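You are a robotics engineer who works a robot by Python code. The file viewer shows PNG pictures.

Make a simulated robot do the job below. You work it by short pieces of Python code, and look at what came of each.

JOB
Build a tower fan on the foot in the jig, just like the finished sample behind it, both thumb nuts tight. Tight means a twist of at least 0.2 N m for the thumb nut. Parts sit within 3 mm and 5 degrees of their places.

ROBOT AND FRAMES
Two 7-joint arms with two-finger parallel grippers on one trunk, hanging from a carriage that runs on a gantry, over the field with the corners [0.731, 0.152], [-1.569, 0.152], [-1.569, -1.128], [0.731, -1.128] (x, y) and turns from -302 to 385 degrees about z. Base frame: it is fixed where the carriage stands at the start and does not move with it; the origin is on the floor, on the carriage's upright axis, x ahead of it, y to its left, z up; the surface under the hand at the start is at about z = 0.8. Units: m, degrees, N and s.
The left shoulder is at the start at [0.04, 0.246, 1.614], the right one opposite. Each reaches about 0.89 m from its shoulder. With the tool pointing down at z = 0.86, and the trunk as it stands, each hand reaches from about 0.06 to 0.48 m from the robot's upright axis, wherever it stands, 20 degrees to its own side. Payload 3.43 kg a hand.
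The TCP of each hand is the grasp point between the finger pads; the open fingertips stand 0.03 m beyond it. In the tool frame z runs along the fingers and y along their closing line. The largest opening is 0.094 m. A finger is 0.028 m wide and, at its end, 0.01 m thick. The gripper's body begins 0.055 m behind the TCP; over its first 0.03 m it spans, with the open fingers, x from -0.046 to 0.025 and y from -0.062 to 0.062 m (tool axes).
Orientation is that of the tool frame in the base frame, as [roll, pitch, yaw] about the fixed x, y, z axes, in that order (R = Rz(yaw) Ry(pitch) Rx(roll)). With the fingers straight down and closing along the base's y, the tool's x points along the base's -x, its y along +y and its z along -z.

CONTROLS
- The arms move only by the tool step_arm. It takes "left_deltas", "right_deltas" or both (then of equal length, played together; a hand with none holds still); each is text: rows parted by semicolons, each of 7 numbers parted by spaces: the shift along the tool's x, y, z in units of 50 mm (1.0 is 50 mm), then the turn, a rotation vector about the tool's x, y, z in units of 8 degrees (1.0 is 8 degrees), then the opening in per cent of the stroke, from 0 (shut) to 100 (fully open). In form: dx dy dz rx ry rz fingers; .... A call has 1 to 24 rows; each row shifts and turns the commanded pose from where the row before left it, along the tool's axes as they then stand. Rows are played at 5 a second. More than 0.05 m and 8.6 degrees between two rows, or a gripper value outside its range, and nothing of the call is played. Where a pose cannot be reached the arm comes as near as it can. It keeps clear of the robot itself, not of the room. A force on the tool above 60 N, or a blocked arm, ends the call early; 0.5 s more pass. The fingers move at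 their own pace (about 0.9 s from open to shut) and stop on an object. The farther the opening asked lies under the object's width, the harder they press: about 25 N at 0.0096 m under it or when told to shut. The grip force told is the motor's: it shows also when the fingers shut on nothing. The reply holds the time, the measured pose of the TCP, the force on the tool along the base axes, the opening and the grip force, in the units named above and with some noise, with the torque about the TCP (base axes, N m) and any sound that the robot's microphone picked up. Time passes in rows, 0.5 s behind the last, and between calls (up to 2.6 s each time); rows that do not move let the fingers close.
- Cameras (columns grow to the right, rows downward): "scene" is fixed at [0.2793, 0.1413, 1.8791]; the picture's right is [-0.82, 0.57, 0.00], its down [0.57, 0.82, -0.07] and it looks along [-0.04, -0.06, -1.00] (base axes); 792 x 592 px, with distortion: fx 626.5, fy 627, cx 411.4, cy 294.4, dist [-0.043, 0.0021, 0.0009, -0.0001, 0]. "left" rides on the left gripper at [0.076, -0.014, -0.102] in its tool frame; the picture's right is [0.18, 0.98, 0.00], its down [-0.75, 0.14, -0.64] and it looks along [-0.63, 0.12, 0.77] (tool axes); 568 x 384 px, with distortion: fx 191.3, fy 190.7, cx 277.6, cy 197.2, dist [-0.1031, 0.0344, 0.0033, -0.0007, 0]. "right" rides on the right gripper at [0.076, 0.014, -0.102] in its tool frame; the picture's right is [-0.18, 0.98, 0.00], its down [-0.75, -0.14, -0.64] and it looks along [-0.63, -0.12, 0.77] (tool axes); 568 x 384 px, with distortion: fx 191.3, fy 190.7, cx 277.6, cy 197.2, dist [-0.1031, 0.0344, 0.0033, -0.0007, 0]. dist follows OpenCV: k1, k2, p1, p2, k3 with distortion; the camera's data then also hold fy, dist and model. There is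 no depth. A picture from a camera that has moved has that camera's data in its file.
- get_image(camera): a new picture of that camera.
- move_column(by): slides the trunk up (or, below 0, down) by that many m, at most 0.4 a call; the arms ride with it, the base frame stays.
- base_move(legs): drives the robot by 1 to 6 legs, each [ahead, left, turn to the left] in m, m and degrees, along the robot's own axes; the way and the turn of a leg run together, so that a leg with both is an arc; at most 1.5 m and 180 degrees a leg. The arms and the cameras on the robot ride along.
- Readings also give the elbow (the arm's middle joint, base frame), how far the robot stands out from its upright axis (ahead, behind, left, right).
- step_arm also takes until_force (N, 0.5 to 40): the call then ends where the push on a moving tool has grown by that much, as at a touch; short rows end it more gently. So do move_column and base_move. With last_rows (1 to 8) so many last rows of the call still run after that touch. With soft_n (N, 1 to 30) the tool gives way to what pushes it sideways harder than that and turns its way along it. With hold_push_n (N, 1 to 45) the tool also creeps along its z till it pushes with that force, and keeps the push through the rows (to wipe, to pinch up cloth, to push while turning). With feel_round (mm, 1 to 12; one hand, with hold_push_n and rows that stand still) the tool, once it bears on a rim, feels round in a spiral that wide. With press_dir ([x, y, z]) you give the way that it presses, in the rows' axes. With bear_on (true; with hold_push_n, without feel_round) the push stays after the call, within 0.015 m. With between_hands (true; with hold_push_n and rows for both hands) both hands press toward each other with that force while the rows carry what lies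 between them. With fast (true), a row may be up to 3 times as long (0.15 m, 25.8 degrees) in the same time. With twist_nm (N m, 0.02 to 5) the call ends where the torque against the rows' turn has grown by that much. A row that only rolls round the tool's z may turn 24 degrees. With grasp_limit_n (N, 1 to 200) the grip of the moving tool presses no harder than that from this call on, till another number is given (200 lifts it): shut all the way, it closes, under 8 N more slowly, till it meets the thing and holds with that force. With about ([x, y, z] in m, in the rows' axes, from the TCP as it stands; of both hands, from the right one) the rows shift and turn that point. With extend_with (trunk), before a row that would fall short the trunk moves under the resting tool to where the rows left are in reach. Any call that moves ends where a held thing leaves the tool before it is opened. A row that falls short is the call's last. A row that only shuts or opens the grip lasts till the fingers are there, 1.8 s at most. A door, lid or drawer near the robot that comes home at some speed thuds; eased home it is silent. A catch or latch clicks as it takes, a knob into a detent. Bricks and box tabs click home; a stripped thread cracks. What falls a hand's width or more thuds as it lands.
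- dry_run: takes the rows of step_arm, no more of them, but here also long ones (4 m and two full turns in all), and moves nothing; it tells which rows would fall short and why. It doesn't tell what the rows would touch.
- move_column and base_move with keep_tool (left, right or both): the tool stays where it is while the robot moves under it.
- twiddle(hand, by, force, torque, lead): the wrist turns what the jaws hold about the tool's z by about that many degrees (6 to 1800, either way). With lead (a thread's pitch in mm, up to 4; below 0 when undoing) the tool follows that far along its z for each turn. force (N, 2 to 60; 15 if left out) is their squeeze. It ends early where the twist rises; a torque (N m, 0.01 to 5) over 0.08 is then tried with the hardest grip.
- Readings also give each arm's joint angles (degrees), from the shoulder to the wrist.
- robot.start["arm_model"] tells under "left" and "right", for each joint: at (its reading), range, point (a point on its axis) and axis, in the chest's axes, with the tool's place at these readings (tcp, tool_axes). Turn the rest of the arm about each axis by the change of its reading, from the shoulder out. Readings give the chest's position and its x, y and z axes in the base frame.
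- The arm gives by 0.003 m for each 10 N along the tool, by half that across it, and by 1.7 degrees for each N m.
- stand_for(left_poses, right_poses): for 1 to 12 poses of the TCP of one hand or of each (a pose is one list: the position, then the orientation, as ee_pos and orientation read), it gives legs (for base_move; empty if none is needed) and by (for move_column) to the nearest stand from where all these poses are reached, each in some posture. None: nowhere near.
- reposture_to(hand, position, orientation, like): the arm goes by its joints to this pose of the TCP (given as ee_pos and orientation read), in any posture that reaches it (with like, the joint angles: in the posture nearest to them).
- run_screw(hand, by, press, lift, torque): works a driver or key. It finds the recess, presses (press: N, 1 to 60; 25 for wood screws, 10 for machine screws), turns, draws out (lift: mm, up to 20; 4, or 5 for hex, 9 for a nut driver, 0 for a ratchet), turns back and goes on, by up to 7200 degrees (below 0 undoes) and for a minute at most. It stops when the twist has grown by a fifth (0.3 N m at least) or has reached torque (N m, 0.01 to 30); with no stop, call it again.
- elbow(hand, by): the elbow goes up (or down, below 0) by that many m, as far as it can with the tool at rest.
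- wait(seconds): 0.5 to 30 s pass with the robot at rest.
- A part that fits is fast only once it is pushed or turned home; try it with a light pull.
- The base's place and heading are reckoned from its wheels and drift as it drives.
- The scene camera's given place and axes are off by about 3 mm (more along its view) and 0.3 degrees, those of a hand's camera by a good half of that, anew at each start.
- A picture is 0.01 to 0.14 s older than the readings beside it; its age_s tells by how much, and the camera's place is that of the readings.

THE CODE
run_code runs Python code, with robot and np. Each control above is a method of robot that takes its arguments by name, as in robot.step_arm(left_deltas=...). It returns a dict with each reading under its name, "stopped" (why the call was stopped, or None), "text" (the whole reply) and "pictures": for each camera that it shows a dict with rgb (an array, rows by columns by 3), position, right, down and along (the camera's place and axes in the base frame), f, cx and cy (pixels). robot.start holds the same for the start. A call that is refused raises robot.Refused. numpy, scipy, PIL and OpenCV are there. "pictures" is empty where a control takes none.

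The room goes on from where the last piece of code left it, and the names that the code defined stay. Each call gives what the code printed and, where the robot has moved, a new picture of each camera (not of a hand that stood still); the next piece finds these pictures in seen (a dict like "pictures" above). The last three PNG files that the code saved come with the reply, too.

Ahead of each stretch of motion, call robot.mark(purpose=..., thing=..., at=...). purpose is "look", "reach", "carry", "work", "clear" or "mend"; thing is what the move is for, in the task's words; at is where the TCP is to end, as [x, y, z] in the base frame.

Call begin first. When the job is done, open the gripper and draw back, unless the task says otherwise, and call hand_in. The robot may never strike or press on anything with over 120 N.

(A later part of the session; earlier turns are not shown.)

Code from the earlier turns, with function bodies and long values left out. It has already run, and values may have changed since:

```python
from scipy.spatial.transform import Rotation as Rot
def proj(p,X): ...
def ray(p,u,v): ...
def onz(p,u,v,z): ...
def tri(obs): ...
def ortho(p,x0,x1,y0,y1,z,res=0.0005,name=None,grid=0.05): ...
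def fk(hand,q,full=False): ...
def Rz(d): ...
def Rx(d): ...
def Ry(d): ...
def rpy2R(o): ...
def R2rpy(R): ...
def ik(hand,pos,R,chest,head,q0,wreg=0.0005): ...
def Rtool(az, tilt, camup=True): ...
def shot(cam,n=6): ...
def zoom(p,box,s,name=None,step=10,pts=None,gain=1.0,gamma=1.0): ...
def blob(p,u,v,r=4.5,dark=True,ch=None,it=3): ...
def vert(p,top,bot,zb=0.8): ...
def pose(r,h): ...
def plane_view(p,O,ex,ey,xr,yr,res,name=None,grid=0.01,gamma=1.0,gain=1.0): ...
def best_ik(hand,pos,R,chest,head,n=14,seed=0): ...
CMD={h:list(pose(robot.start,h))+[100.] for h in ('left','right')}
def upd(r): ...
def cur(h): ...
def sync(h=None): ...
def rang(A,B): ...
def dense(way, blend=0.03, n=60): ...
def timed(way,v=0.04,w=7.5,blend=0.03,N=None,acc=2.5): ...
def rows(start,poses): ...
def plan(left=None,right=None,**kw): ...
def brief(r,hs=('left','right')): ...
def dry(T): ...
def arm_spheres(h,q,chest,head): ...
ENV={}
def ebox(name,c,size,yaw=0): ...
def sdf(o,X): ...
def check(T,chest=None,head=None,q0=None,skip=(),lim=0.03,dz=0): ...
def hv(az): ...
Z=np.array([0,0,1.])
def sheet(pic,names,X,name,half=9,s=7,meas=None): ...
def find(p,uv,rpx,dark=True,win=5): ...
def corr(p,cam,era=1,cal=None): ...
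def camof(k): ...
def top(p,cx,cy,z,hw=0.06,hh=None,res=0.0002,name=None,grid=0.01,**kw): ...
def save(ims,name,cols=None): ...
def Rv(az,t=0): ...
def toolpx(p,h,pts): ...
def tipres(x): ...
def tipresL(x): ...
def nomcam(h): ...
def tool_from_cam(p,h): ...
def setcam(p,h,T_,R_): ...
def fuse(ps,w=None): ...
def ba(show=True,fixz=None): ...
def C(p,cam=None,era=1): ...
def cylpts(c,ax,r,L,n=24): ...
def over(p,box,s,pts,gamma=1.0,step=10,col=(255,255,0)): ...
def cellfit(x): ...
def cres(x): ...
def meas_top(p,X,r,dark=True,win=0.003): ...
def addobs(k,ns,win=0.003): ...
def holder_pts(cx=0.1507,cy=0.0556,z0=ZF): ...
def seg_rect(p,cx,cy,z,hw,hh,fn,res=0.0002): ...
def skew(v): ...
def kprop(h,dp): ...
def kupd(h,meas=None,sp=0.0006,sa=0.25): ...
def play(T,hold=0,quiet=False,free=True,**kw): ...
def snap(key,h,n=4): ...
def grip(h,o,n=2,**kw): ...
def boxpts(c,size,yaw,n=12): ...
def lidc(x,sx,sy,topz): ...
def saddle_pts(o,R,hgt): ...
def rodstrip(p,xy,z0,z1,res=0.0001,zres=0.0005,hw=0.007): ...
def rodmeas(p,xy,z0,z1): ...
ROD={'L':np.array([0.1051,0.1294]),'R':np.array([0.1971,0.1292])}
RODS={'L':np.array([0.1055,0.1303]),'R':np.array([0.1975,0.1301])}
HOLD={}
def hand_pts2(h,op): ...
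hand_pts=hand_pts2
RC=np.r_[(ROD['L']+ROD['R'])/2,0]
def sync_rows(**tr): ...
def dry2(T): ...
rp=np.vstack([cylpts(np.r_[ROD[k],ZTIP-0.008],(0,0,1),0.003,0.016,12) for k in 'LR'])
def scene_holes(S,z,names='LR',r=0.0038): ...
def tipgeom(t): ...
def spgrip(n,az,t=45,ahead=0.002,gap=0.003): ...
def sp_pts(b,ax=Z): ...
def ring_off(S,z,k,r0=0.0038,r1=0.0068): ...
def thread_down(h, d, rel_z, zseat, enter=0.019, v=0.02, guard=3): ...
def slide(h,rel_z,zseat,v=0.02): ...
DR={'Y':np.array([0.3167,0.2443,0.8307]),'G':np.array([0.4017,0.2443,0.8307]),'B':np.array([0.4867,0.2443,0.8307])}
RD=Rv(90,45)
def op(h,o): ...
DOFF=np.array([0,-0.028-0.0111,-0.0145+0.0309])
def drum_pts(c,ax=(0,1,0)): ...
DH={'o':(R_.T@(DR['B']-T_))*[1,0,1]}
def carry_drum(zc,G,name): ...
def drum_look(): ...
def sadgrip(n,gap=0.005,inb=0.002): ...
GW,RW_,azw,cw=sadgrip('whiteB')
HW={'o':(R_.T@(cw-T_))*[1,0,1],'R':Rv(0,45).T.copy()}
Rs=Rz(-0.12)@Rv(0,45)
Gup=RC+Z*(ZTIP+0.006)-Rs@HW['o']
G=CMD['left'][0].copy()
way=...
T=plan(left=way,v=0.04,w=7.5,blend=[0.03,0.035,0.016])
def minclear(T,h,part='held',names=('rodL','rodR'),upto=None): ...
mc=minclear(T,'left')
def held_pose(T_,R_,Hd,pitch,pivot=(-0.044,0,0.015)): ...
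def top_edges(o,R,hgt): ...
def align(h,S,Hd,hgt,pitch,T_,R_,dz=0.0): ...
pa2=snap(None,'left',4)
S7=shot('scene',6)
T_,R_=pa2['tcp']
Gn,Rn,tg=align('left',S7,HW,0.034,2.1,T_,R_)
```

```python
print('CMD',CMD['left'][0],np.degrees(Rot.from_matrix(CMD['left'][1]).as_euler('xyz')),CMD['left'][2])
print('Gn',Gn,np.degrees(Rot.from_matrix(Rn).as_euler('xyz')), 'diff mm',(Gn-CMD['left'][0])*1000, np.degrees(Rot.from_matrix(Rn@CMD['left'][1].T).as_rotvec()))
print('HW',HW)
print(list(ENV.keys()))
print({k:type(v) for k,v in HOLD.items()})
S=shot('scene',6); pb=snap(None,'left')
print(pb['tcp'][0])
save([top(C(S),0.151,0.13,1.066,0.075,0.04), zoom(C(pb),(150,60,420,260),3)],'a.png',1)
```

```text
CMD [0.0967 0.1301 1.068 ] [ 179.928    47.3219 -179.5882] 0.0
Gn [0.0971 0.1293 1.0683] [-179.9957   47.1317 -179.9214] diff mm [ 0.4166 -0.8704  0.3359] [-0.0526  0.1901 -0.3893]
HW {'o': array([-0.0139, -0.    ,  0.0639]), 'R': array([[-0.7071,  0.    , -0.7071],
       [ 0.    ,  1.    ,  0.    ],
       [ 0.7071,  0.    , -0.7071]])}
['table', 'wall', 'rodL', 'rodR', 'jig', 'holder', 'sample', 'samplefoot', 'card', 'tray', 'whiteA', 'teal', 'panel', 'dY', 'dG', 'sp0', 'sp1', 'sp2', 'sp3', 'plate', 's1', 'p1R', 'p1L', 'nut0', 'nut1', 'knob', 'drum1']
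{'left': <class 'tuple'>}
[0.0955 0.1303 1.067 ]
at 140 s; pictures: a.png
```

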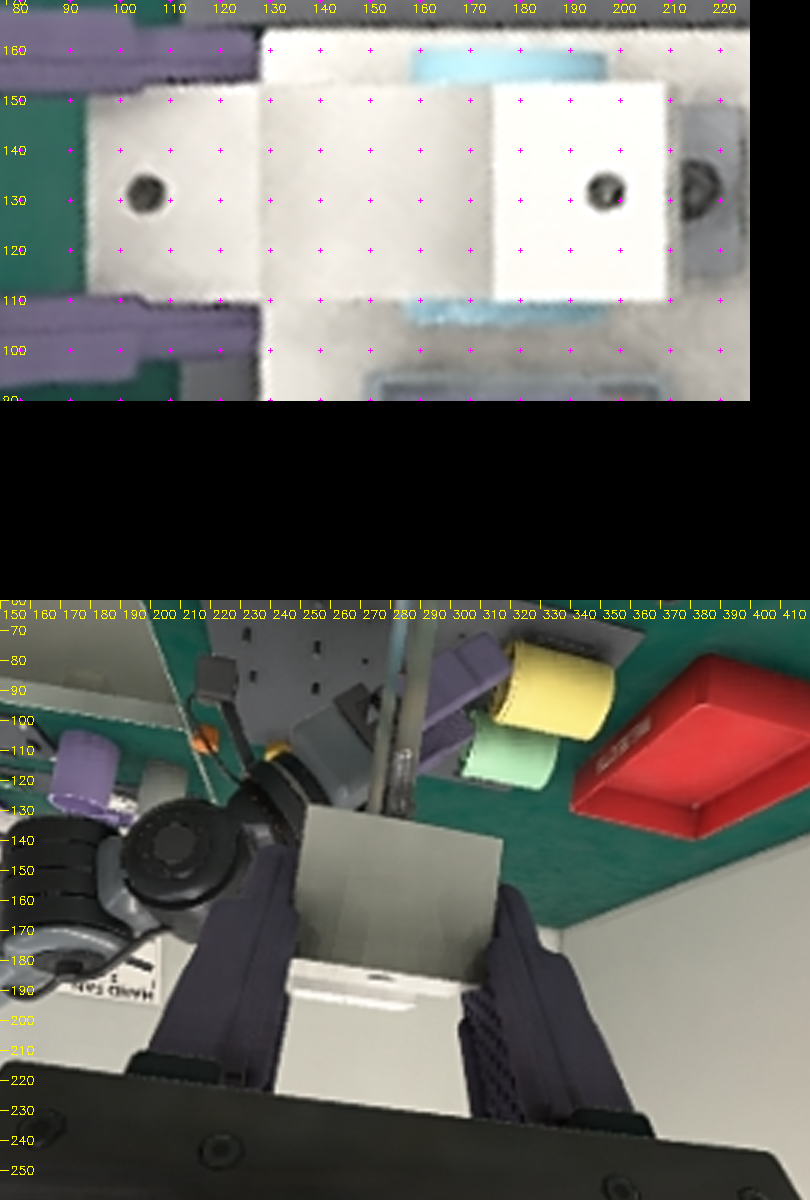

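```python
p0,R0=CMD['left'][:2]
fr=0.8
w=Rot.from_matrix(Rn@R0.T).as_rotvec()
G1=p0+(Gn-p0)*fr; G1[2]=p0[2]-0.0005; R1=Rot.from_rotvec(w*0.7).as_matrix()@R0
robot.mark(purpose='carry',thing='first white saddle',at=[float(G1[0]),float(G1[1]),0.898])
r=play({'left':[(G1,R1,0)]},free=False)
S=shot('scene',6); pb=snap(None,'left'); T_,R_=pb['tcp']
Gn,Rn,tg=align('left',S,HW,0.034,2.1,T_,R_)
save([top(C(S),0.151,0.13,1.066,0.075,0.04), zoom(C(pb),(230,80,330,200),6)],'a.png',2)
```

```text
t 140.3 stopped: None | base [0.1561, -0.2015, 90.8] chest [0.1563, -0.1998, 1.4624]
  left [0.0953 0.1306 1.0661] err mm [-1.7  1.2 -1.4] deg [ 0.12  0.09 -0.05] F [-0.6, 0.0, -0.6] M [0.01, 0.04, 0.05] open 0.0435 grip 24.5 q [54.3, 53.8, -90.4, 120.2, -33.5, -3.8, 47.5]
  >> left joints allow a turn about the tool's z of: [230.0, -130.0]
hole offsets mm {'L': array([0.46, 0.66]), 'R': array([0.75, 0.38])} z 1.065 1.0651
turn [-0.1   0.02  0.18]
at 140 s; pictures: scene, a.png
```

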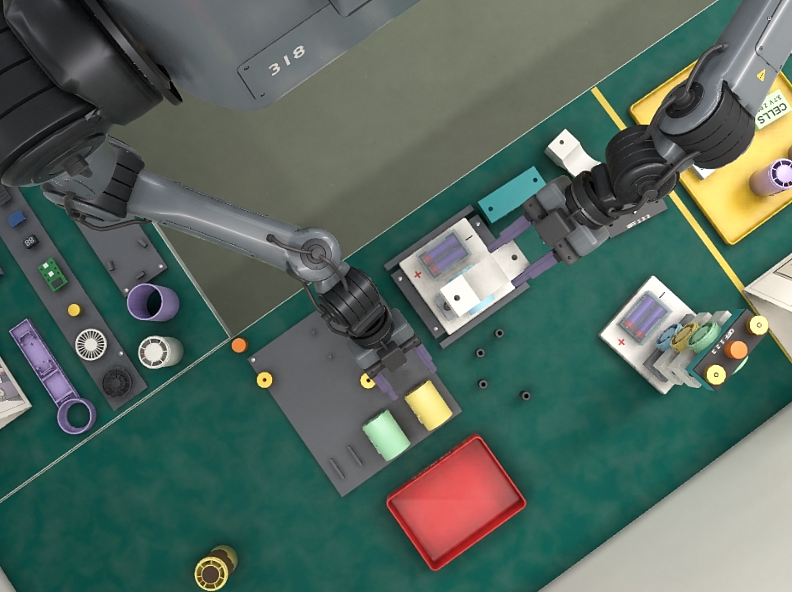

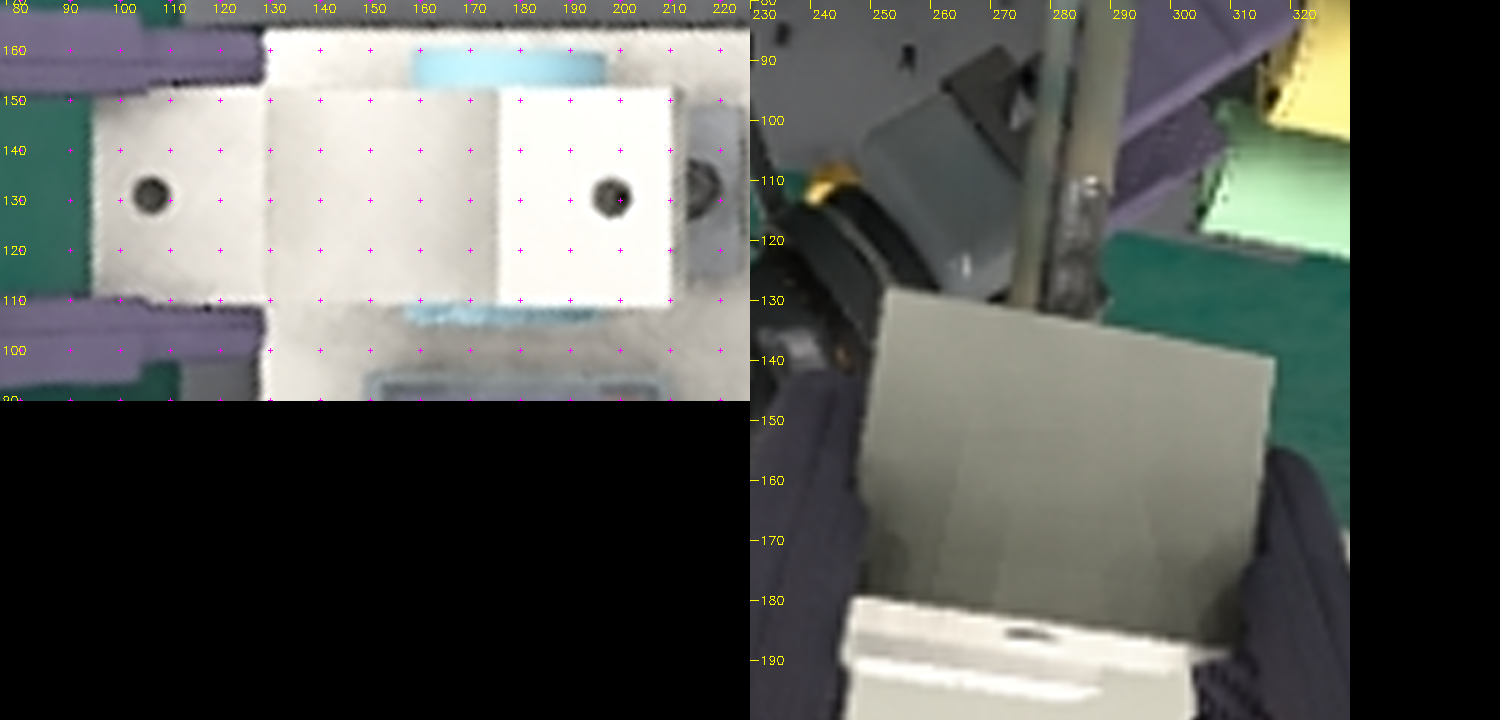

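```python
p0=CMD['left'][0]+np.array([-0.0004,-0.0004,0]); R_=CMD['left'][1]
r=play(plan(left=[(p0-Z*0.001,R_,0),(p0-Z*0.022,R_,0)],v=0.005,blend=0.001),until_force=3,free=False)
S=shot('scene',6); pb=snap(None,'left'); T_,R_=pb['tcp']
scene_holes(S,T_[2]-0.002)
save([top(C(S),0.151,0.13,T_[2]-0.002,0.075,0.04), zoom(C(pb),(230,80,330,200),6)],'a.png',2)
```

```text
t 142.0 stopped: None | base [0.1561, -0.2015, 90.8] chest [0.1563, -0.1999, 1.4624]
  left [0.0959 0.1285 1.0448] err mm [-0.7 -0.5 -0.7] deg [ 0.12  0.09 -0.05] F [-0.1, 0.5, 0.1] M [0.02, 0.0, 0.0] open 0.0435 grip 25.1 q [52.2, 52.8, -91.2, 117.4, -31.7, -3.5, 44.6]
  >> left joints allow a turn about the tool's z of: [230.0, -130.0]
scene hole L off mm [ 0.01 -0.27] dia 7.5
scene hole R off mm [-0.08 -0.48] dia 7.6
at 142 s; pictures: scene, left, a.png
```

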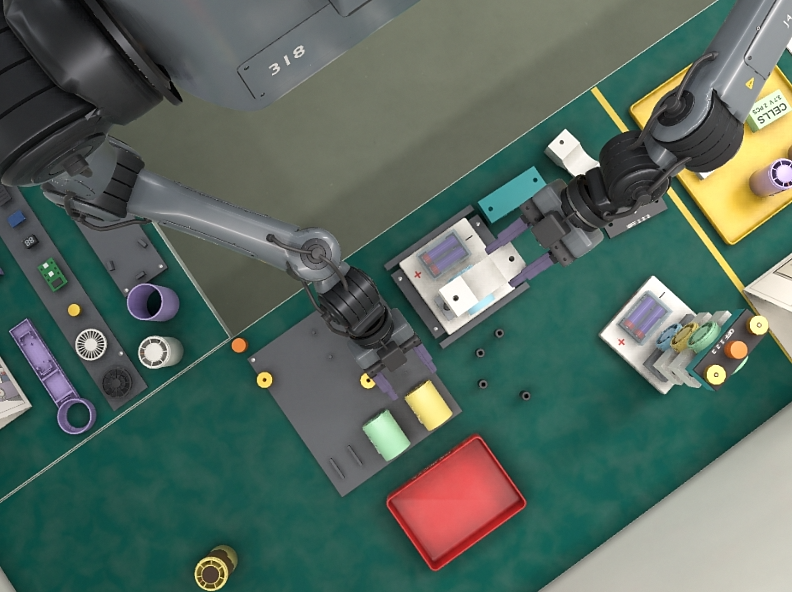

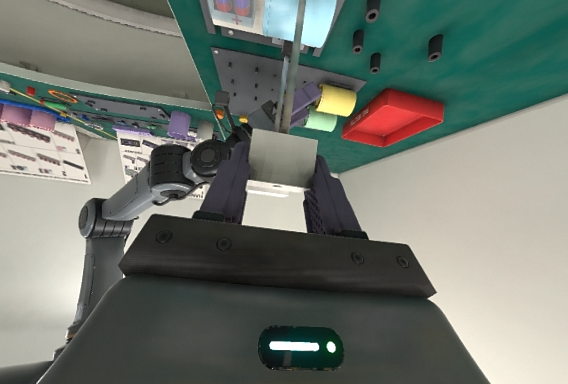

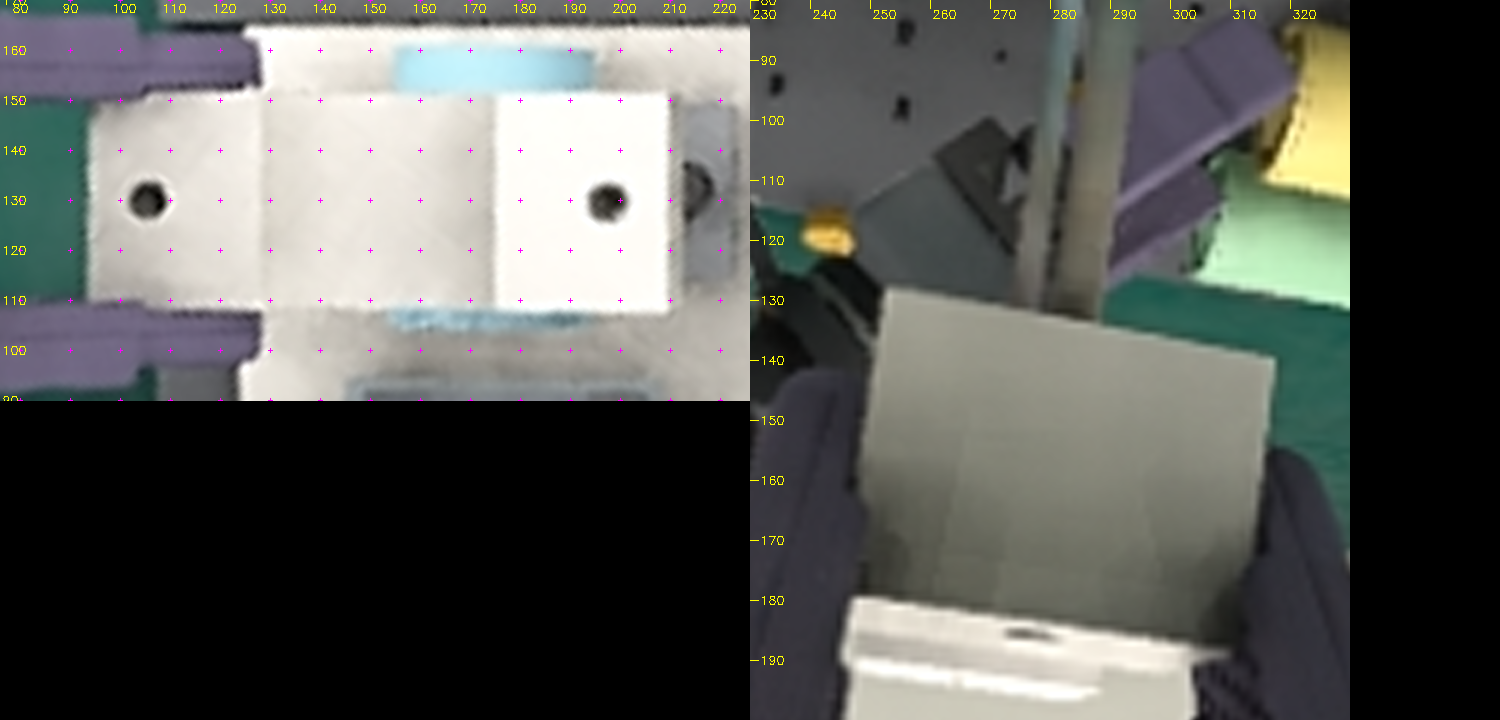

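```python
p0=CMD['left'][0]+np.array([0,0.0003,0]); R_=CMD['left'][1]
T=plan(left=[((p0[0],p0[1],0.893),R_,0)],v=0.011)
check(T,skip=('rodL','rodR'),lim=0.02)
if dry2(T):
    r=play(T,until_force=6,free=False)
print('underside',cur('left')[0][2]-0.036)
```

```text
left 16 rows, ik err mm 0.0 q end [41, 41, -97, 92, -20, 4, 30] near: ['held-drum1 -13mm@15', 'held-p1L 3mm@14', 'held-p1R 6mm@15', 'finger-drum1 7mm@15', 'finger-p1L 14mm@15']
16 rows, dry: every row is in reach
t 148.8 stopped: stopped in row 16 (left hand): the force on the tool changed by as much as was asked; the commanded pose now lies on the row's line, as far along as the tool got | base [0.1561, -0.2015, 90.8] chest [0.1575, -0.2014, 1.4644]
  left [0.0955 0.1285 0.8975] err mm [-1.1 -0.8 -0.1] deg [ 0.12  0.09 -0.05] F [0.4, -1.1, 0.7] M [-0.02, 0.05, 0.01] open 0.0435 grip 24.6 q [42.1, 41.3, -97.4, 92.0, -20.1, 4.3, 30.6]
  >> left joints allow a turn about the tool's z of: [230.0, -190.0] | stopped in row 16 (left hand): the force on the tool changed by as much as was asked; the commanded pose now lies on the row's line, as far along as the tool got
underside 0.8614999999999999
at 149 s; pictures: scene, left
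```

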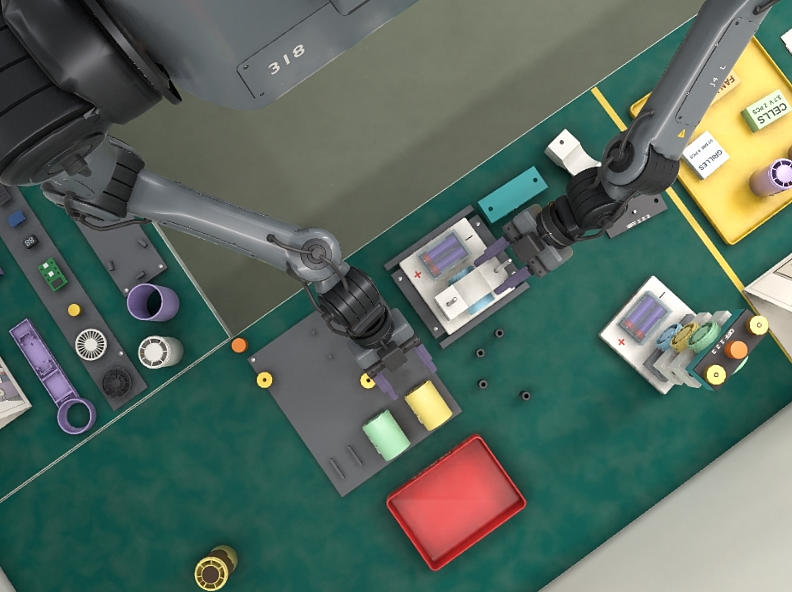

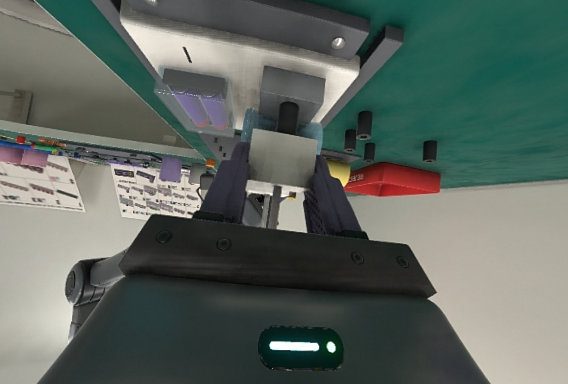

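```python
print(DOFF,DR,DH,CMD['right'][0],CMD['right'][2])
print({k:ENV[k] for k in ['s1','p1L','drum1','dY','sp0']})
pb=snap(None,'right'); 
save([over(C(pb),(180,60,400,230),5,drum_pts(DR['Y']))],'a.png')
```

```text
[ 0.     -0.0391  0.0164] {'Y': array([0.3167, 0.2443, 0.8307]), 'G': array([0.4017, 0.2443, 0.8307]), 'B': array([0.4867, 0.2443, 0.8307])} {'o': array([-0.0159, -0.    ,  0.0388])} [0.3159 0.1746 0.8626] 70.0
{'s1': (array([0.1511, 0.1293, 0.827 ]), array([0.058, 0.022, 0.01 ]), array([[1., 0., 0.],
       [0., 1., 0.],
       [0., 0., 1.]])), 'p1L': (array([0.1051, 0.1294, 0.849 ]), array([0.0075, 0.0075, 0.013 ]), array([[1., 0., 0.],
       [0., 1., 0.],
       [0., 0., 1.]])), 'drum1': (array([0.1511, 0.1293, 0.849 ]), array([0.02  , 0.0345, 0.026 ]), array([[1., 0., 0.],
       [0., 1., 0.],
       [0., 0., 1.]])), 'dY': (array([0.3167, 0.2443, 0.8307]), array([0.0265, 0.0345, 0.026 ]), array([[1., 0., 0.],
       [0., 1., 0.],
       [0., 0., 1.]])), 'sp0': (array([0.1505, 0.2167, 0.813 ]), array([0.0075, 0.0075, 0.013 ]), array([[1., 0., 0.],
       [0., 1., 0.],
       [0., 0., 1.]]))}
at 149 s; pictures: a.png
```

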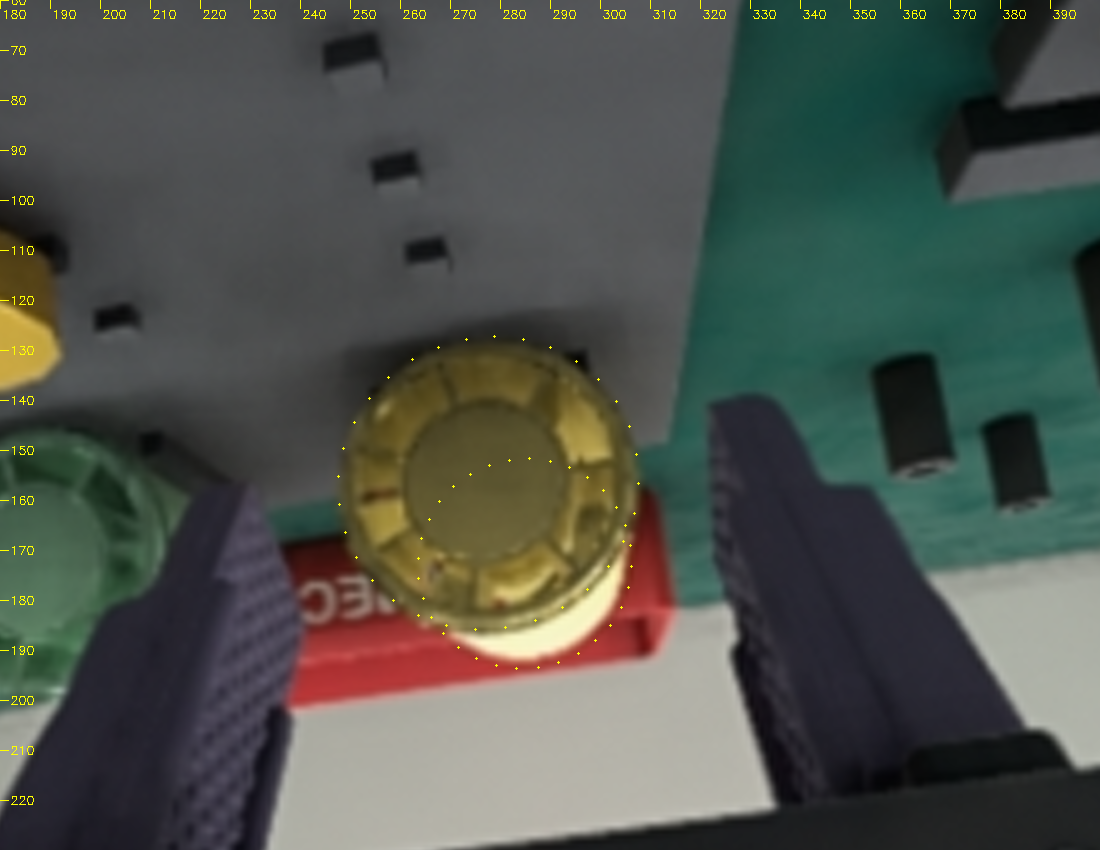

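```python
GY=DR['Y']+DOFF
ebox('s2',(0.1511,0.1293,0.879),(0.116,0.044,0.034))
HOLD.pop('left',None)
pL,RL=CMD['left'][:2]
G0,R0,b0=spgrip('sp0',-10)
pre0=G0-hv(-10)*0.022+Z*0.022
print(G0,pre0)
op('left',60)
tl=plan(left=[(pL+np.array([-0.052,0,0.010]),RL,60),((0.05,0.215,0.90),R0,45),(pre0,R0,34)],v=0.03,blend=[0.012,0.04])['left']
check({'left':plan(left=[(pL+np.array([-0.052,0,0.010]),RL,60),((0.05,0.215,0.90),R0,45),(pre0,R0,34),(G0,R0,34)],v=0.008,blend=[0.012,0.04,0.005])['left']},lim=0.02)
op('left',0)
tr=plan(right=[(GY,RD,70)],v=0.015)['right']
check({'right':tr},lim=0.015)
print(len(tl),len(tr))
```

```text
[0.1376 0.219  0.8341] [0.1159 0.2228 0.8561]
left 32 rows, ik err mm 0.0 q end [48, 16, -102, 52, -29, 24, 24] near: ['finger-table 3mm@31', 'finger-jig 3mm@31', 'finger-s2 6mm@0', 'finger-sp0 7mm@31', 'body-s2 8mm@31', 'finger-drum1 13mm@0', 'body-rodL 16mm@0', 'finger-sp1 17mm@31']
right 5 rows, ik err mm 0.0 q end [-14, 14, -32, 88, 24, -28, 17] near: ['finger-dY 6mm@0', 'finger-dG 10mm@4', 'finger-plate 11mm@4']
9 5
at 149 s; pictures: none, as the robot has not moved
```

```python
print(ENV['jig'])
for az in (-20,-14,-8,0):
  for o in (34,28):
    G0,R0,b0=spgrip('sp0',az,ahead=0.005)
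    print(az,o,end=' '); check({'left':[(G0,R0,o)]},lim=0.02)
S=shot('scene',4)
save([top(C(S),0.18,0.22,0.815,0.09,0.07),top(C(S),0.36,0.245,0.83,0.09,0.07)],'a.png',2)
```

```text
(array([0.151, 0.097, 0.808]), array([0.0925, 0.089 , 0.008 ]), array([[1., 0., 0.],
       [0., 1., 0.],
       [0., 0., 1.]]))
-20 34 left 1 rows, ik err mm 0.0 q end [53, 10, -115, 44, -26, 37, 24] near: ['finger-table 3mm@0', 'finger-jig 3mm@0', 'finger-sp0 6mm@0', 'finger-sp1 16mm@0', 'body-s2 18mm@0']
-20 28 left 1 rows, ik err mm 0.0 q end [53, 10, -115, 44, -26, 37, 24] near: ['finger-table 3mm@0', 'finger-sp0 4mm@0', 'finger-jig 6mm@0', 'finger-sp1 16mm@0', 'body-s2 18mm@0']
-14 34 left 1 rows, ik err mm 0.0 q end [51, 14, -109, 50, -27, 30, 25] near: ['finger-table 3mm@0', 'finger-jig 3mm@0', 'finger-sp0 7mm@0', 'body-s2 12mm@0', 'finger-sp1 18mm@0']
-14 28 left 1 rows, ik err mm 0.0 q end [51, 14, -109, 50, -27, 30, 25] near: ['finger-table 3mm@0', 'finger-sp0 4mm@0', 'finger-jig 6mm@0', 'body-s2 12mm@0', 'finger-sp1 18mm@0']
-8 34 left 1 rows, ik err mm 0.0 q end [48, 18, -104, 55, -26, 23, 27] near: ['finger-table 3mm@0', 'finger-jig 4mm@0', 'body-s2 7mm@0', 'finger-sp0 8mm@0']
-8 28 left 1 rows, ik err mm 0.0 q end [48, 18, -104, 55, -26, 23, 27] near: ['finger-table 3mm@0', 'finger-sp0 5mm@0', 'finger-jig 7mm@0', 'body-s2 7mm@0']
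0 34 left 1 rows, ik err mm 0.0 q end [45, 22, -99, 60, -23, 16, 30] near: ['body-s2 1mm@0', 'finger-table 3mm@0', 'finger-jig 5mm@0', 'finger-sp0 8mm@0', 'body-p1L 19mm@0', 'body-drum1 19mm@0']
0 28 left 1 rows, ik err mm 0.0 q end [45, 22, -99, 60, -23, 16, 30] near: ['body-s2 1mm@0', 'finger-table 3mm@0', 'finger-sp0 6mm@0', 'finger-jig 8mm@0', 'body-p1L 19mm@0']
at 149 s; pictures: a.png
```

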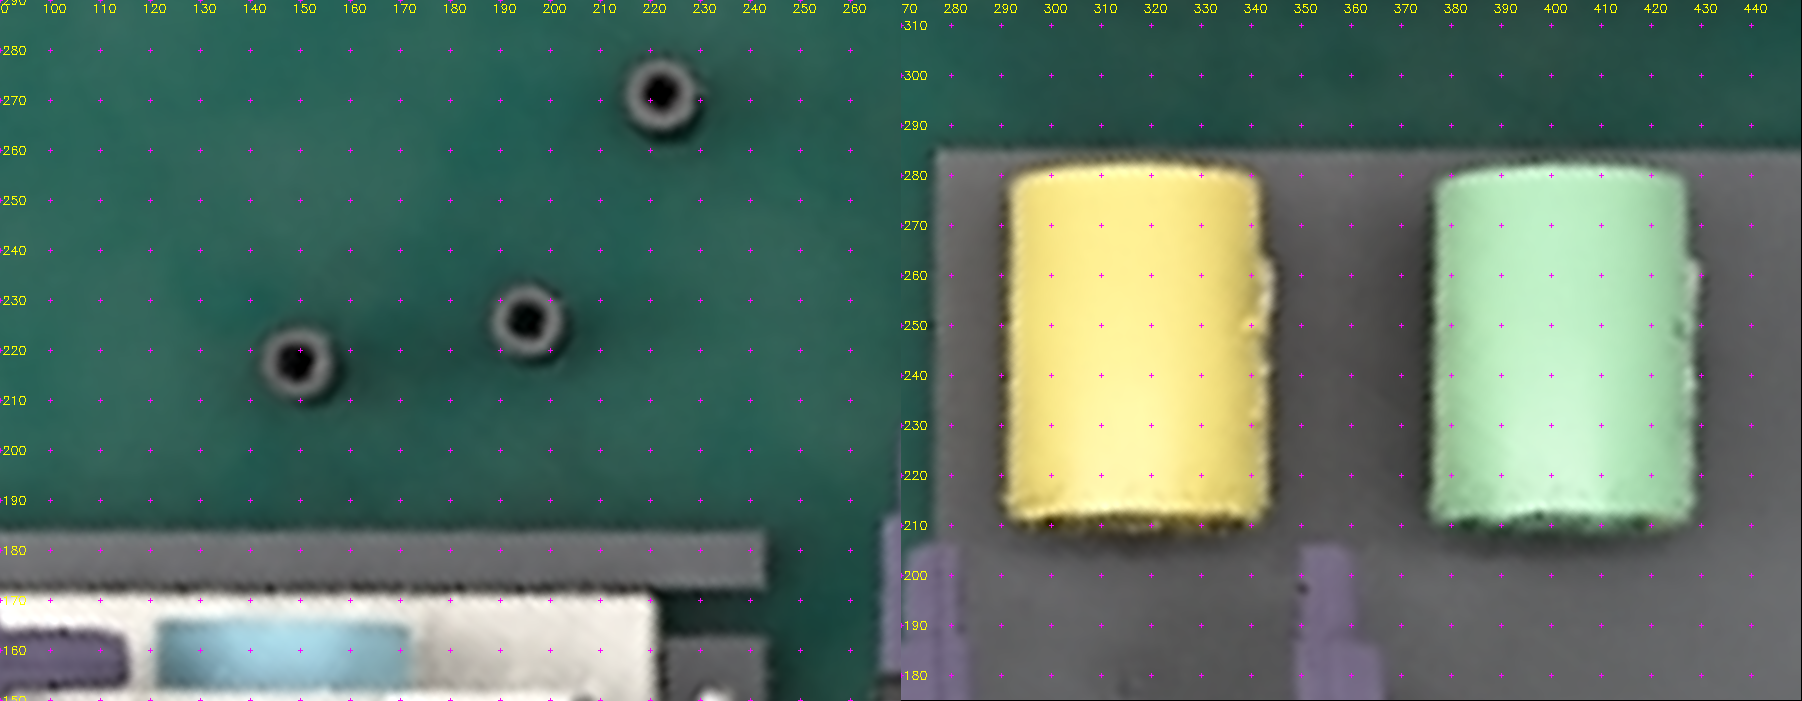

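```python
AZ0=-15
G0,R0,b0=spgrip('sp0',AZ0,ahead=0.004)
pre0=G0-hv(AZ0)*0.016+Z*0.018
op('left',60)
wl=[(pL+np.array([-0.052,0,0.010]),RL,60),((0.052,0.222,0.895),R0,42),(pre0,R0,28)]
tl=[(pL,RL,60)]*3+plan(left=wl,v=0.028,blend=[0.012,0.04])['left']
check({'left':plan(left=wl+[(G0,R0,28)],v=0.008,blend=[0.012,0.04,0.005])['left']},lim=0.02)
op('left',0)
tr=plan(right=[(GY,RD,70)],v=0.012)['right']
T=sync_rows(left=(0,tl),right=(len(tl)-len(tr),tr))
if dry2(T):
    robot.mark(purpose='reach',thing='yellow drum and next spacer',at=[float(x) for x in GY])
    play(T)
pb=snap(None,'right'); pa=snap(None,'left')
save([over(C(pb),(200,90,380,240),5,drum_pts(DR['Y'])),over(C(pa),(220,100,340,210),7,sp_pts(b0))],'a.png',2)
```

```text
left 32 rows, ik err mm 0.0 q end [50, 14, -105, 48, -31, 30, 21] near: ['finger-table 3mm@31', 'finger-sp0 4mm@30', 'finger-jig 6mm@31', 'finger-s2 6mm@0', 'body-s2 13mm@31', 'finger-drum1 13mm@0', 'body-rodL 16mm@0', 'finger-sp1 17mm@31']
13 rows, dry: every row is in reach
t 153.0 stopped: None | base [0.1561, -0.2015, 90.8] chest [0.1576, -0.2014, 1.4644]
  left [0.1212 0.2246 0.8504] err mm [ 0.8 -0.2 -1.7] deg [0.03 0.1  0.1 ] F [0.0, 0.7, 0.1] M [-0.02, 0.01, -0.01] open 0.0299 grip 0.7 q [50.7, 17.5, -102.2, 52.8, -34.0, 27.1, 19.2]
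  right [0.3155 0.2053 0.8472] err mm [-1.2  0.1  0.1] deg [ 0.1 -0.   0. ] F [0.5, 1.2, -0.5] M [0.0, 0.0, -0.01] open 0.0656 grip 0.0 q [-14.6, 13.4, -32.0, 88.5, 24.7, -28.2, 16.3]
  >> left joints allow a turn about the tool's z of: [230.0, -240.0] | right joints allow a turn about the tool's z of: [90.0, -300.0]
at 153 s; pictures: scene, right, left, a.png
```

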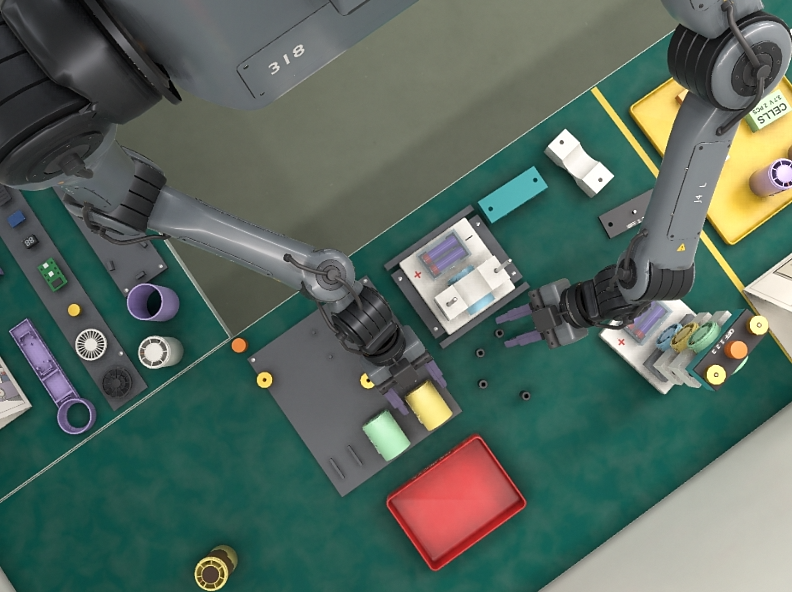

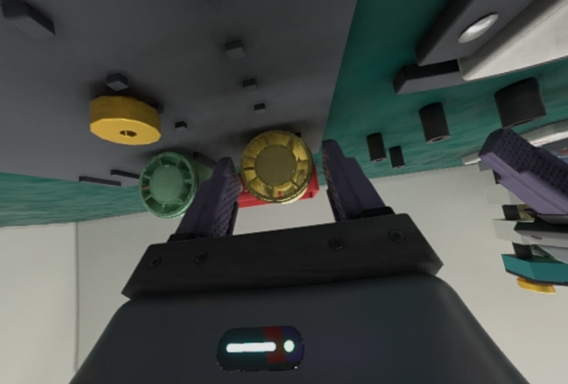

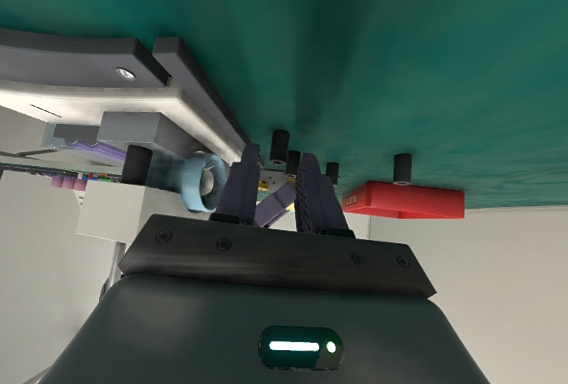

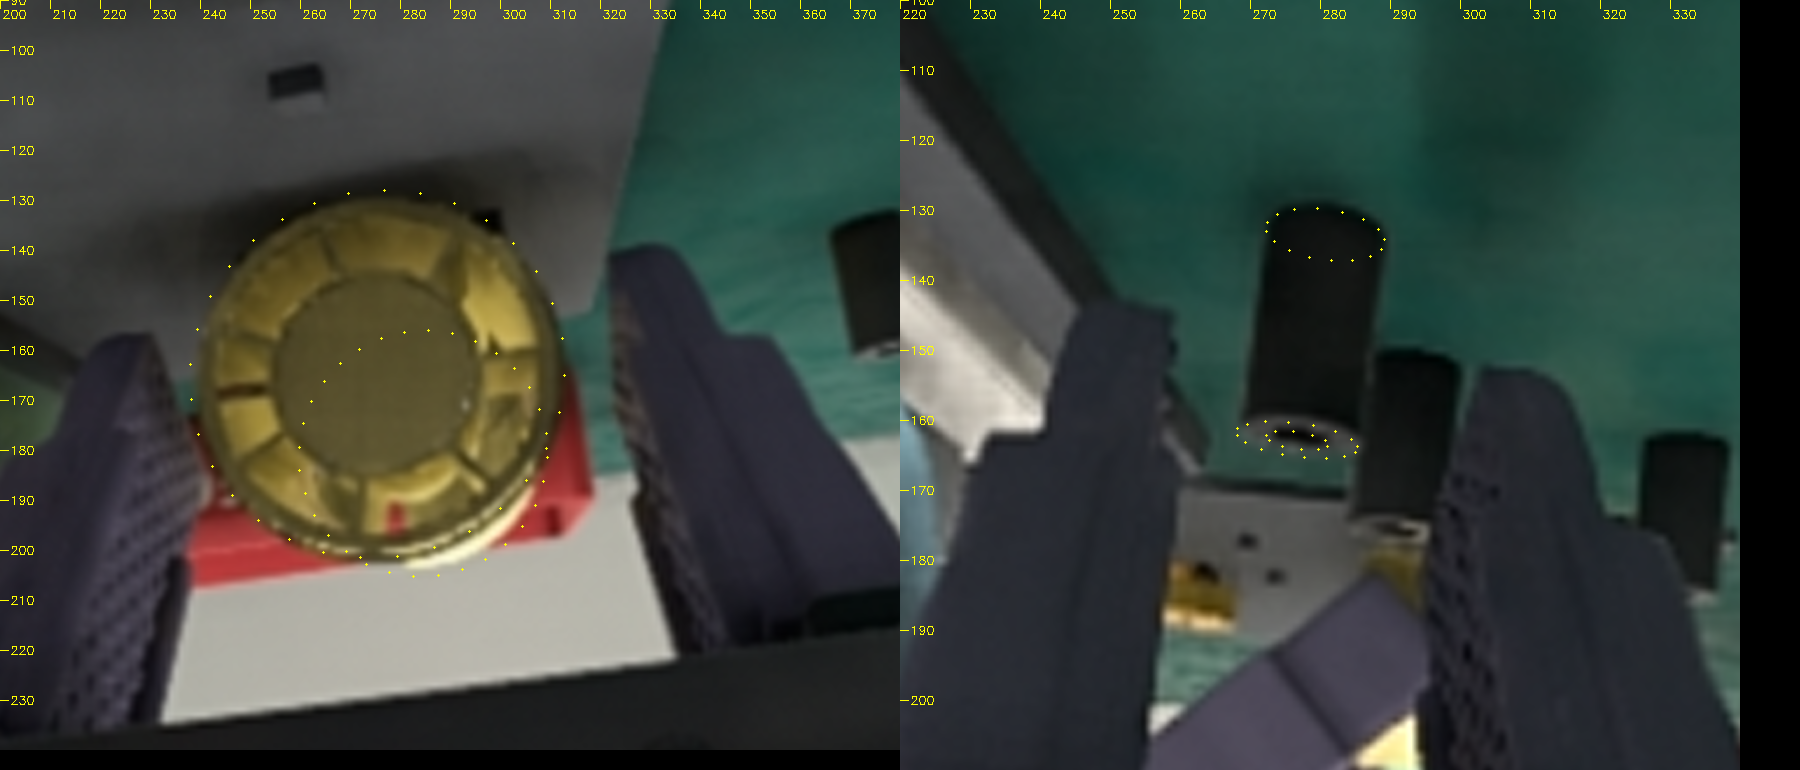

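```python
tl=plan(left=[(G0,R0,28)],v=0.009)['left']
T=sync_rows(left=(0,tl),right=(0,[(CMD['right'][0],CMD['right'][1],0)]*len(tl)))
play(T)
pa=snap(None,'left'); pb=snap(None,'right'); T_,R_=pb['tcp']
save([over(C(pb),(200,90,380,240),5,drum_pts(DR['Y'])),over(C(pa),(220,110,340,220),7,sp_pts(b0))],'a.png',2)
print(R_.T@(DR['Y']-T_), pa['tcp'][1].T@(b0-pa['tcp'][0]))
```

```text
t 154.5 stopped: None | base [0.1561, -0.2015, 90.8] chest [0.1575, -0.2014, 1.4644]
  left [0.1363 0.2206 0.8346] err mm [ 0.4 -0.   0.5] deg [0.03 0.1  0.1 ] F [0.7, -0.8, 0.0] M [0.0, 0.03, -0.03] open 0.0265 grip 0.1 q [49.1, 13.6, -103.0, 47.3, -33.0, 28.4, 18.7]
  right [0.3158 0.205  0.8471] err mm [-0.4 -0.2 -0. ] deg [ 0.1  -0.07 -0.07] F [1.0, 0.9, -0.1] M [0.0, -0.02, 0.03] open 0.0518 grip 25.1 q [-14.7, 13.4, -32.0, 88.5, 24.7, -28.1, 16.3]
  >> left joints allow a turn about the tool's z of: [230.0, -240.0] | right joints allow a turn about the tool's z of: [90.0, -300.0]
[-0.0159 -0.0008  0.0394] [ 0.0133 -0.0001  0.0349]
at 155 s; pictures: scene, right, left, a.png
```

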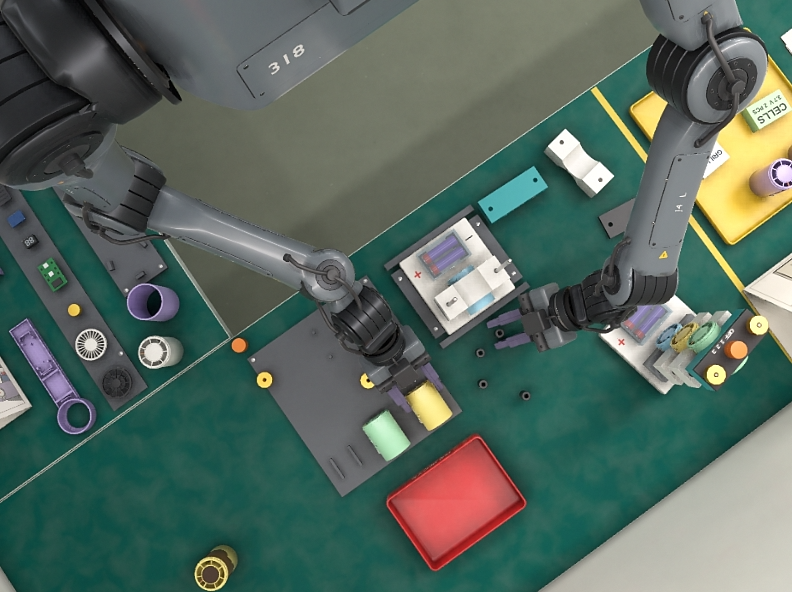

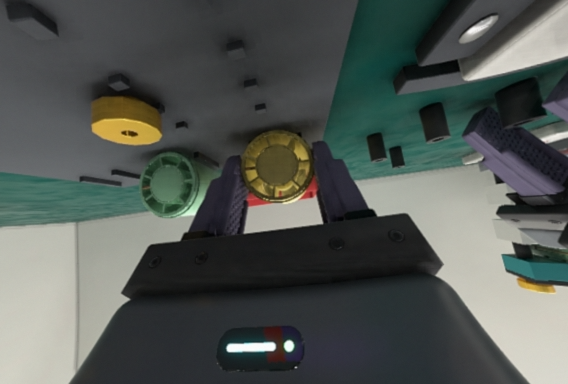

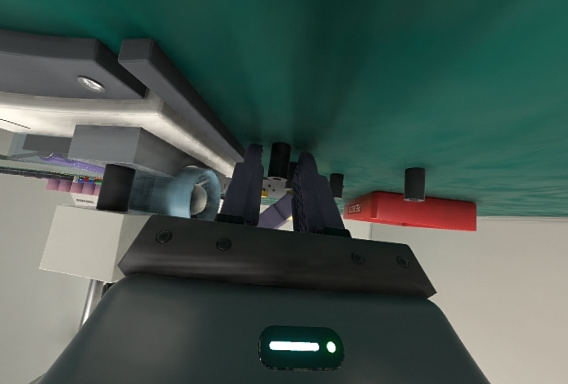

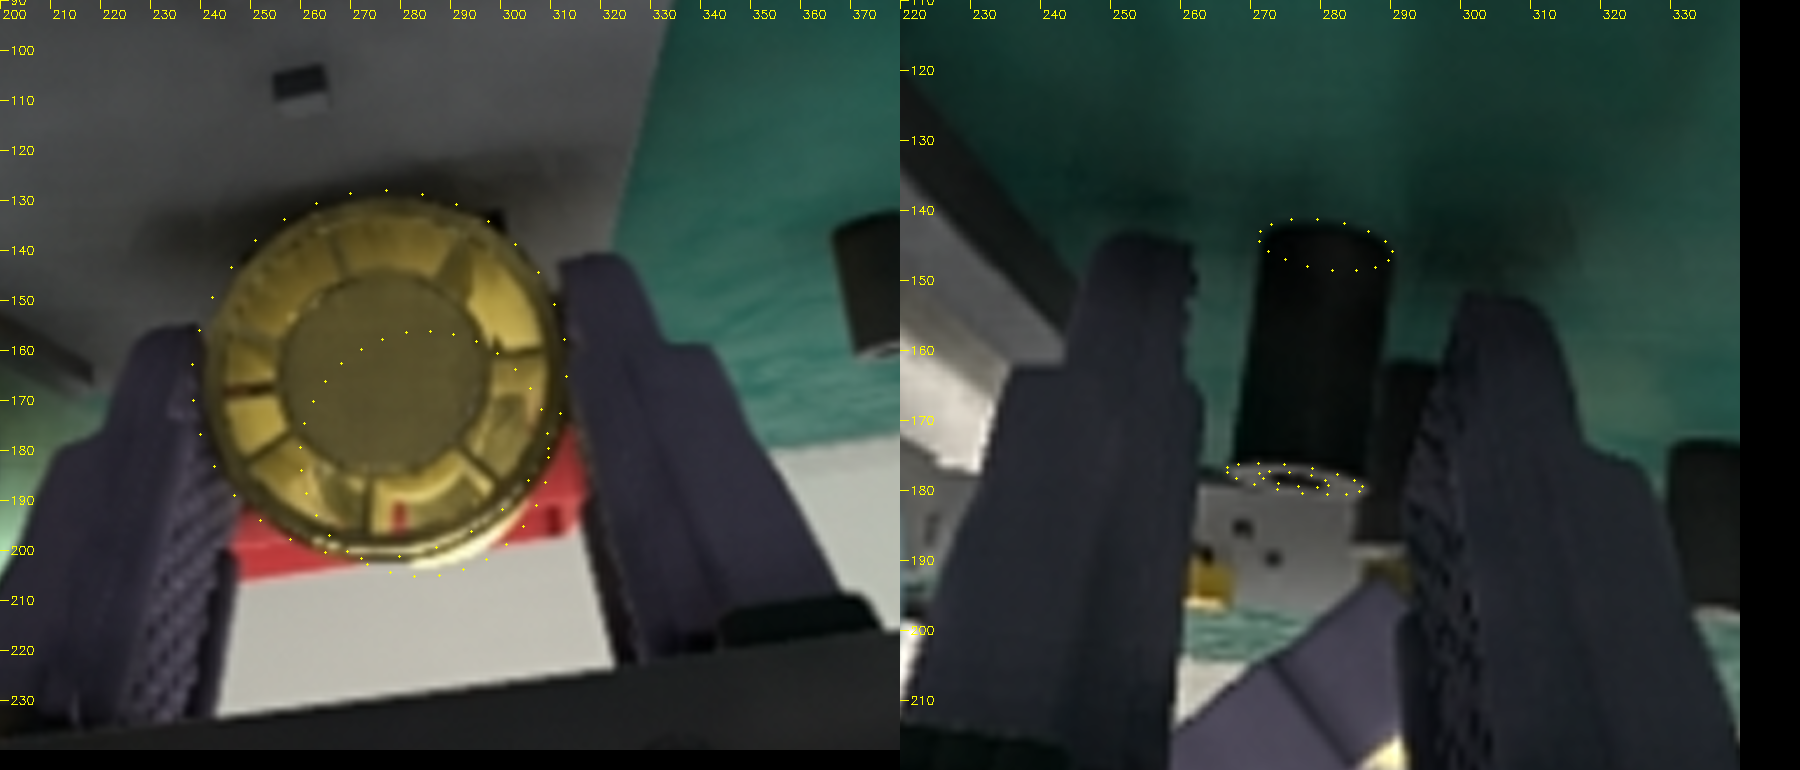

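```python
DH['o']=(R_.T@(DR['Y']-T_))*[1,0,1]
HOLD['right']=((drum_pts(np.zeros(3))@R_)+DH['o'],55)
ENV.pop('dY',None)
T,Gs,Rs=carry_drum(0.909,CMD['right'][0],'Y')
T['left']=[(CMD['left'][0],CMD['left'][1],0)]*len(T['right'])
print(Gs)
if dry2(T):
    robot.mark(purpose='carry',thing='yellow drum',at=[float(x) for x in Gs])
    play(T)
    c,S=drum_look()
```

```text
right 37 rows, ik err mm 0.0 q end [-28, -5, -48, 100, 53, -23, -13] near: ['held-plate 3mm@0', 'held-table 8mm@0', 'finger-rodR 9mm@35', 'finger-rodL 9mm@35', 'finger-s2 12mm@36', 'held-s2 12mm@36', 'finger-plate 15mm@0', 'held-rodR 17mm@31', 'held-rodL 17mm@31', 'finger-dG 17mm@0', 'finger-table 20mm@0', 'held-drum1 20mm@36']
[0.151  0.0902 0.9256]
14 rows, dry: every row is in reach
t 157.7 stopped: None | base [0.1561, -0.2015, 90.8] chest [0.1563, -0.2007, 1.4648]
  right [0.1514 0.0911 0.9372] err mm [ 0.4  0.9 -0.4] deg [ 0.3  -0.07 -0.05] F [-0.6, -0.3, 0.7] M [-0.04, -0.01, 0.0] open 0.0518 grip 25.2 q [-28.0, -4.2, -48.1, 100.2, 53.0, -23.1, -12.5]
  left [0.1363 0.2207 0.8344] err mm [0.3 0.1 0.1] deg [0.09 0.08 0.07] F [-0.1, -0.3, 0.3] M [-0.02, 0.01, -0.02] open 0.0134 grip 24.7 q [49.1, 13.5, -103.1, 47.0, -32.9, 28.6, 18.6]
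  >> left joints allow a turn about the tool's z of: [230.0, -240.0] | right joints allow a turn about the tool's z of: [20.0, -180.0]
drum centre [0.1512 0.13   0.9207]
at 158 s; pictures: scene, right, left, a.png
```

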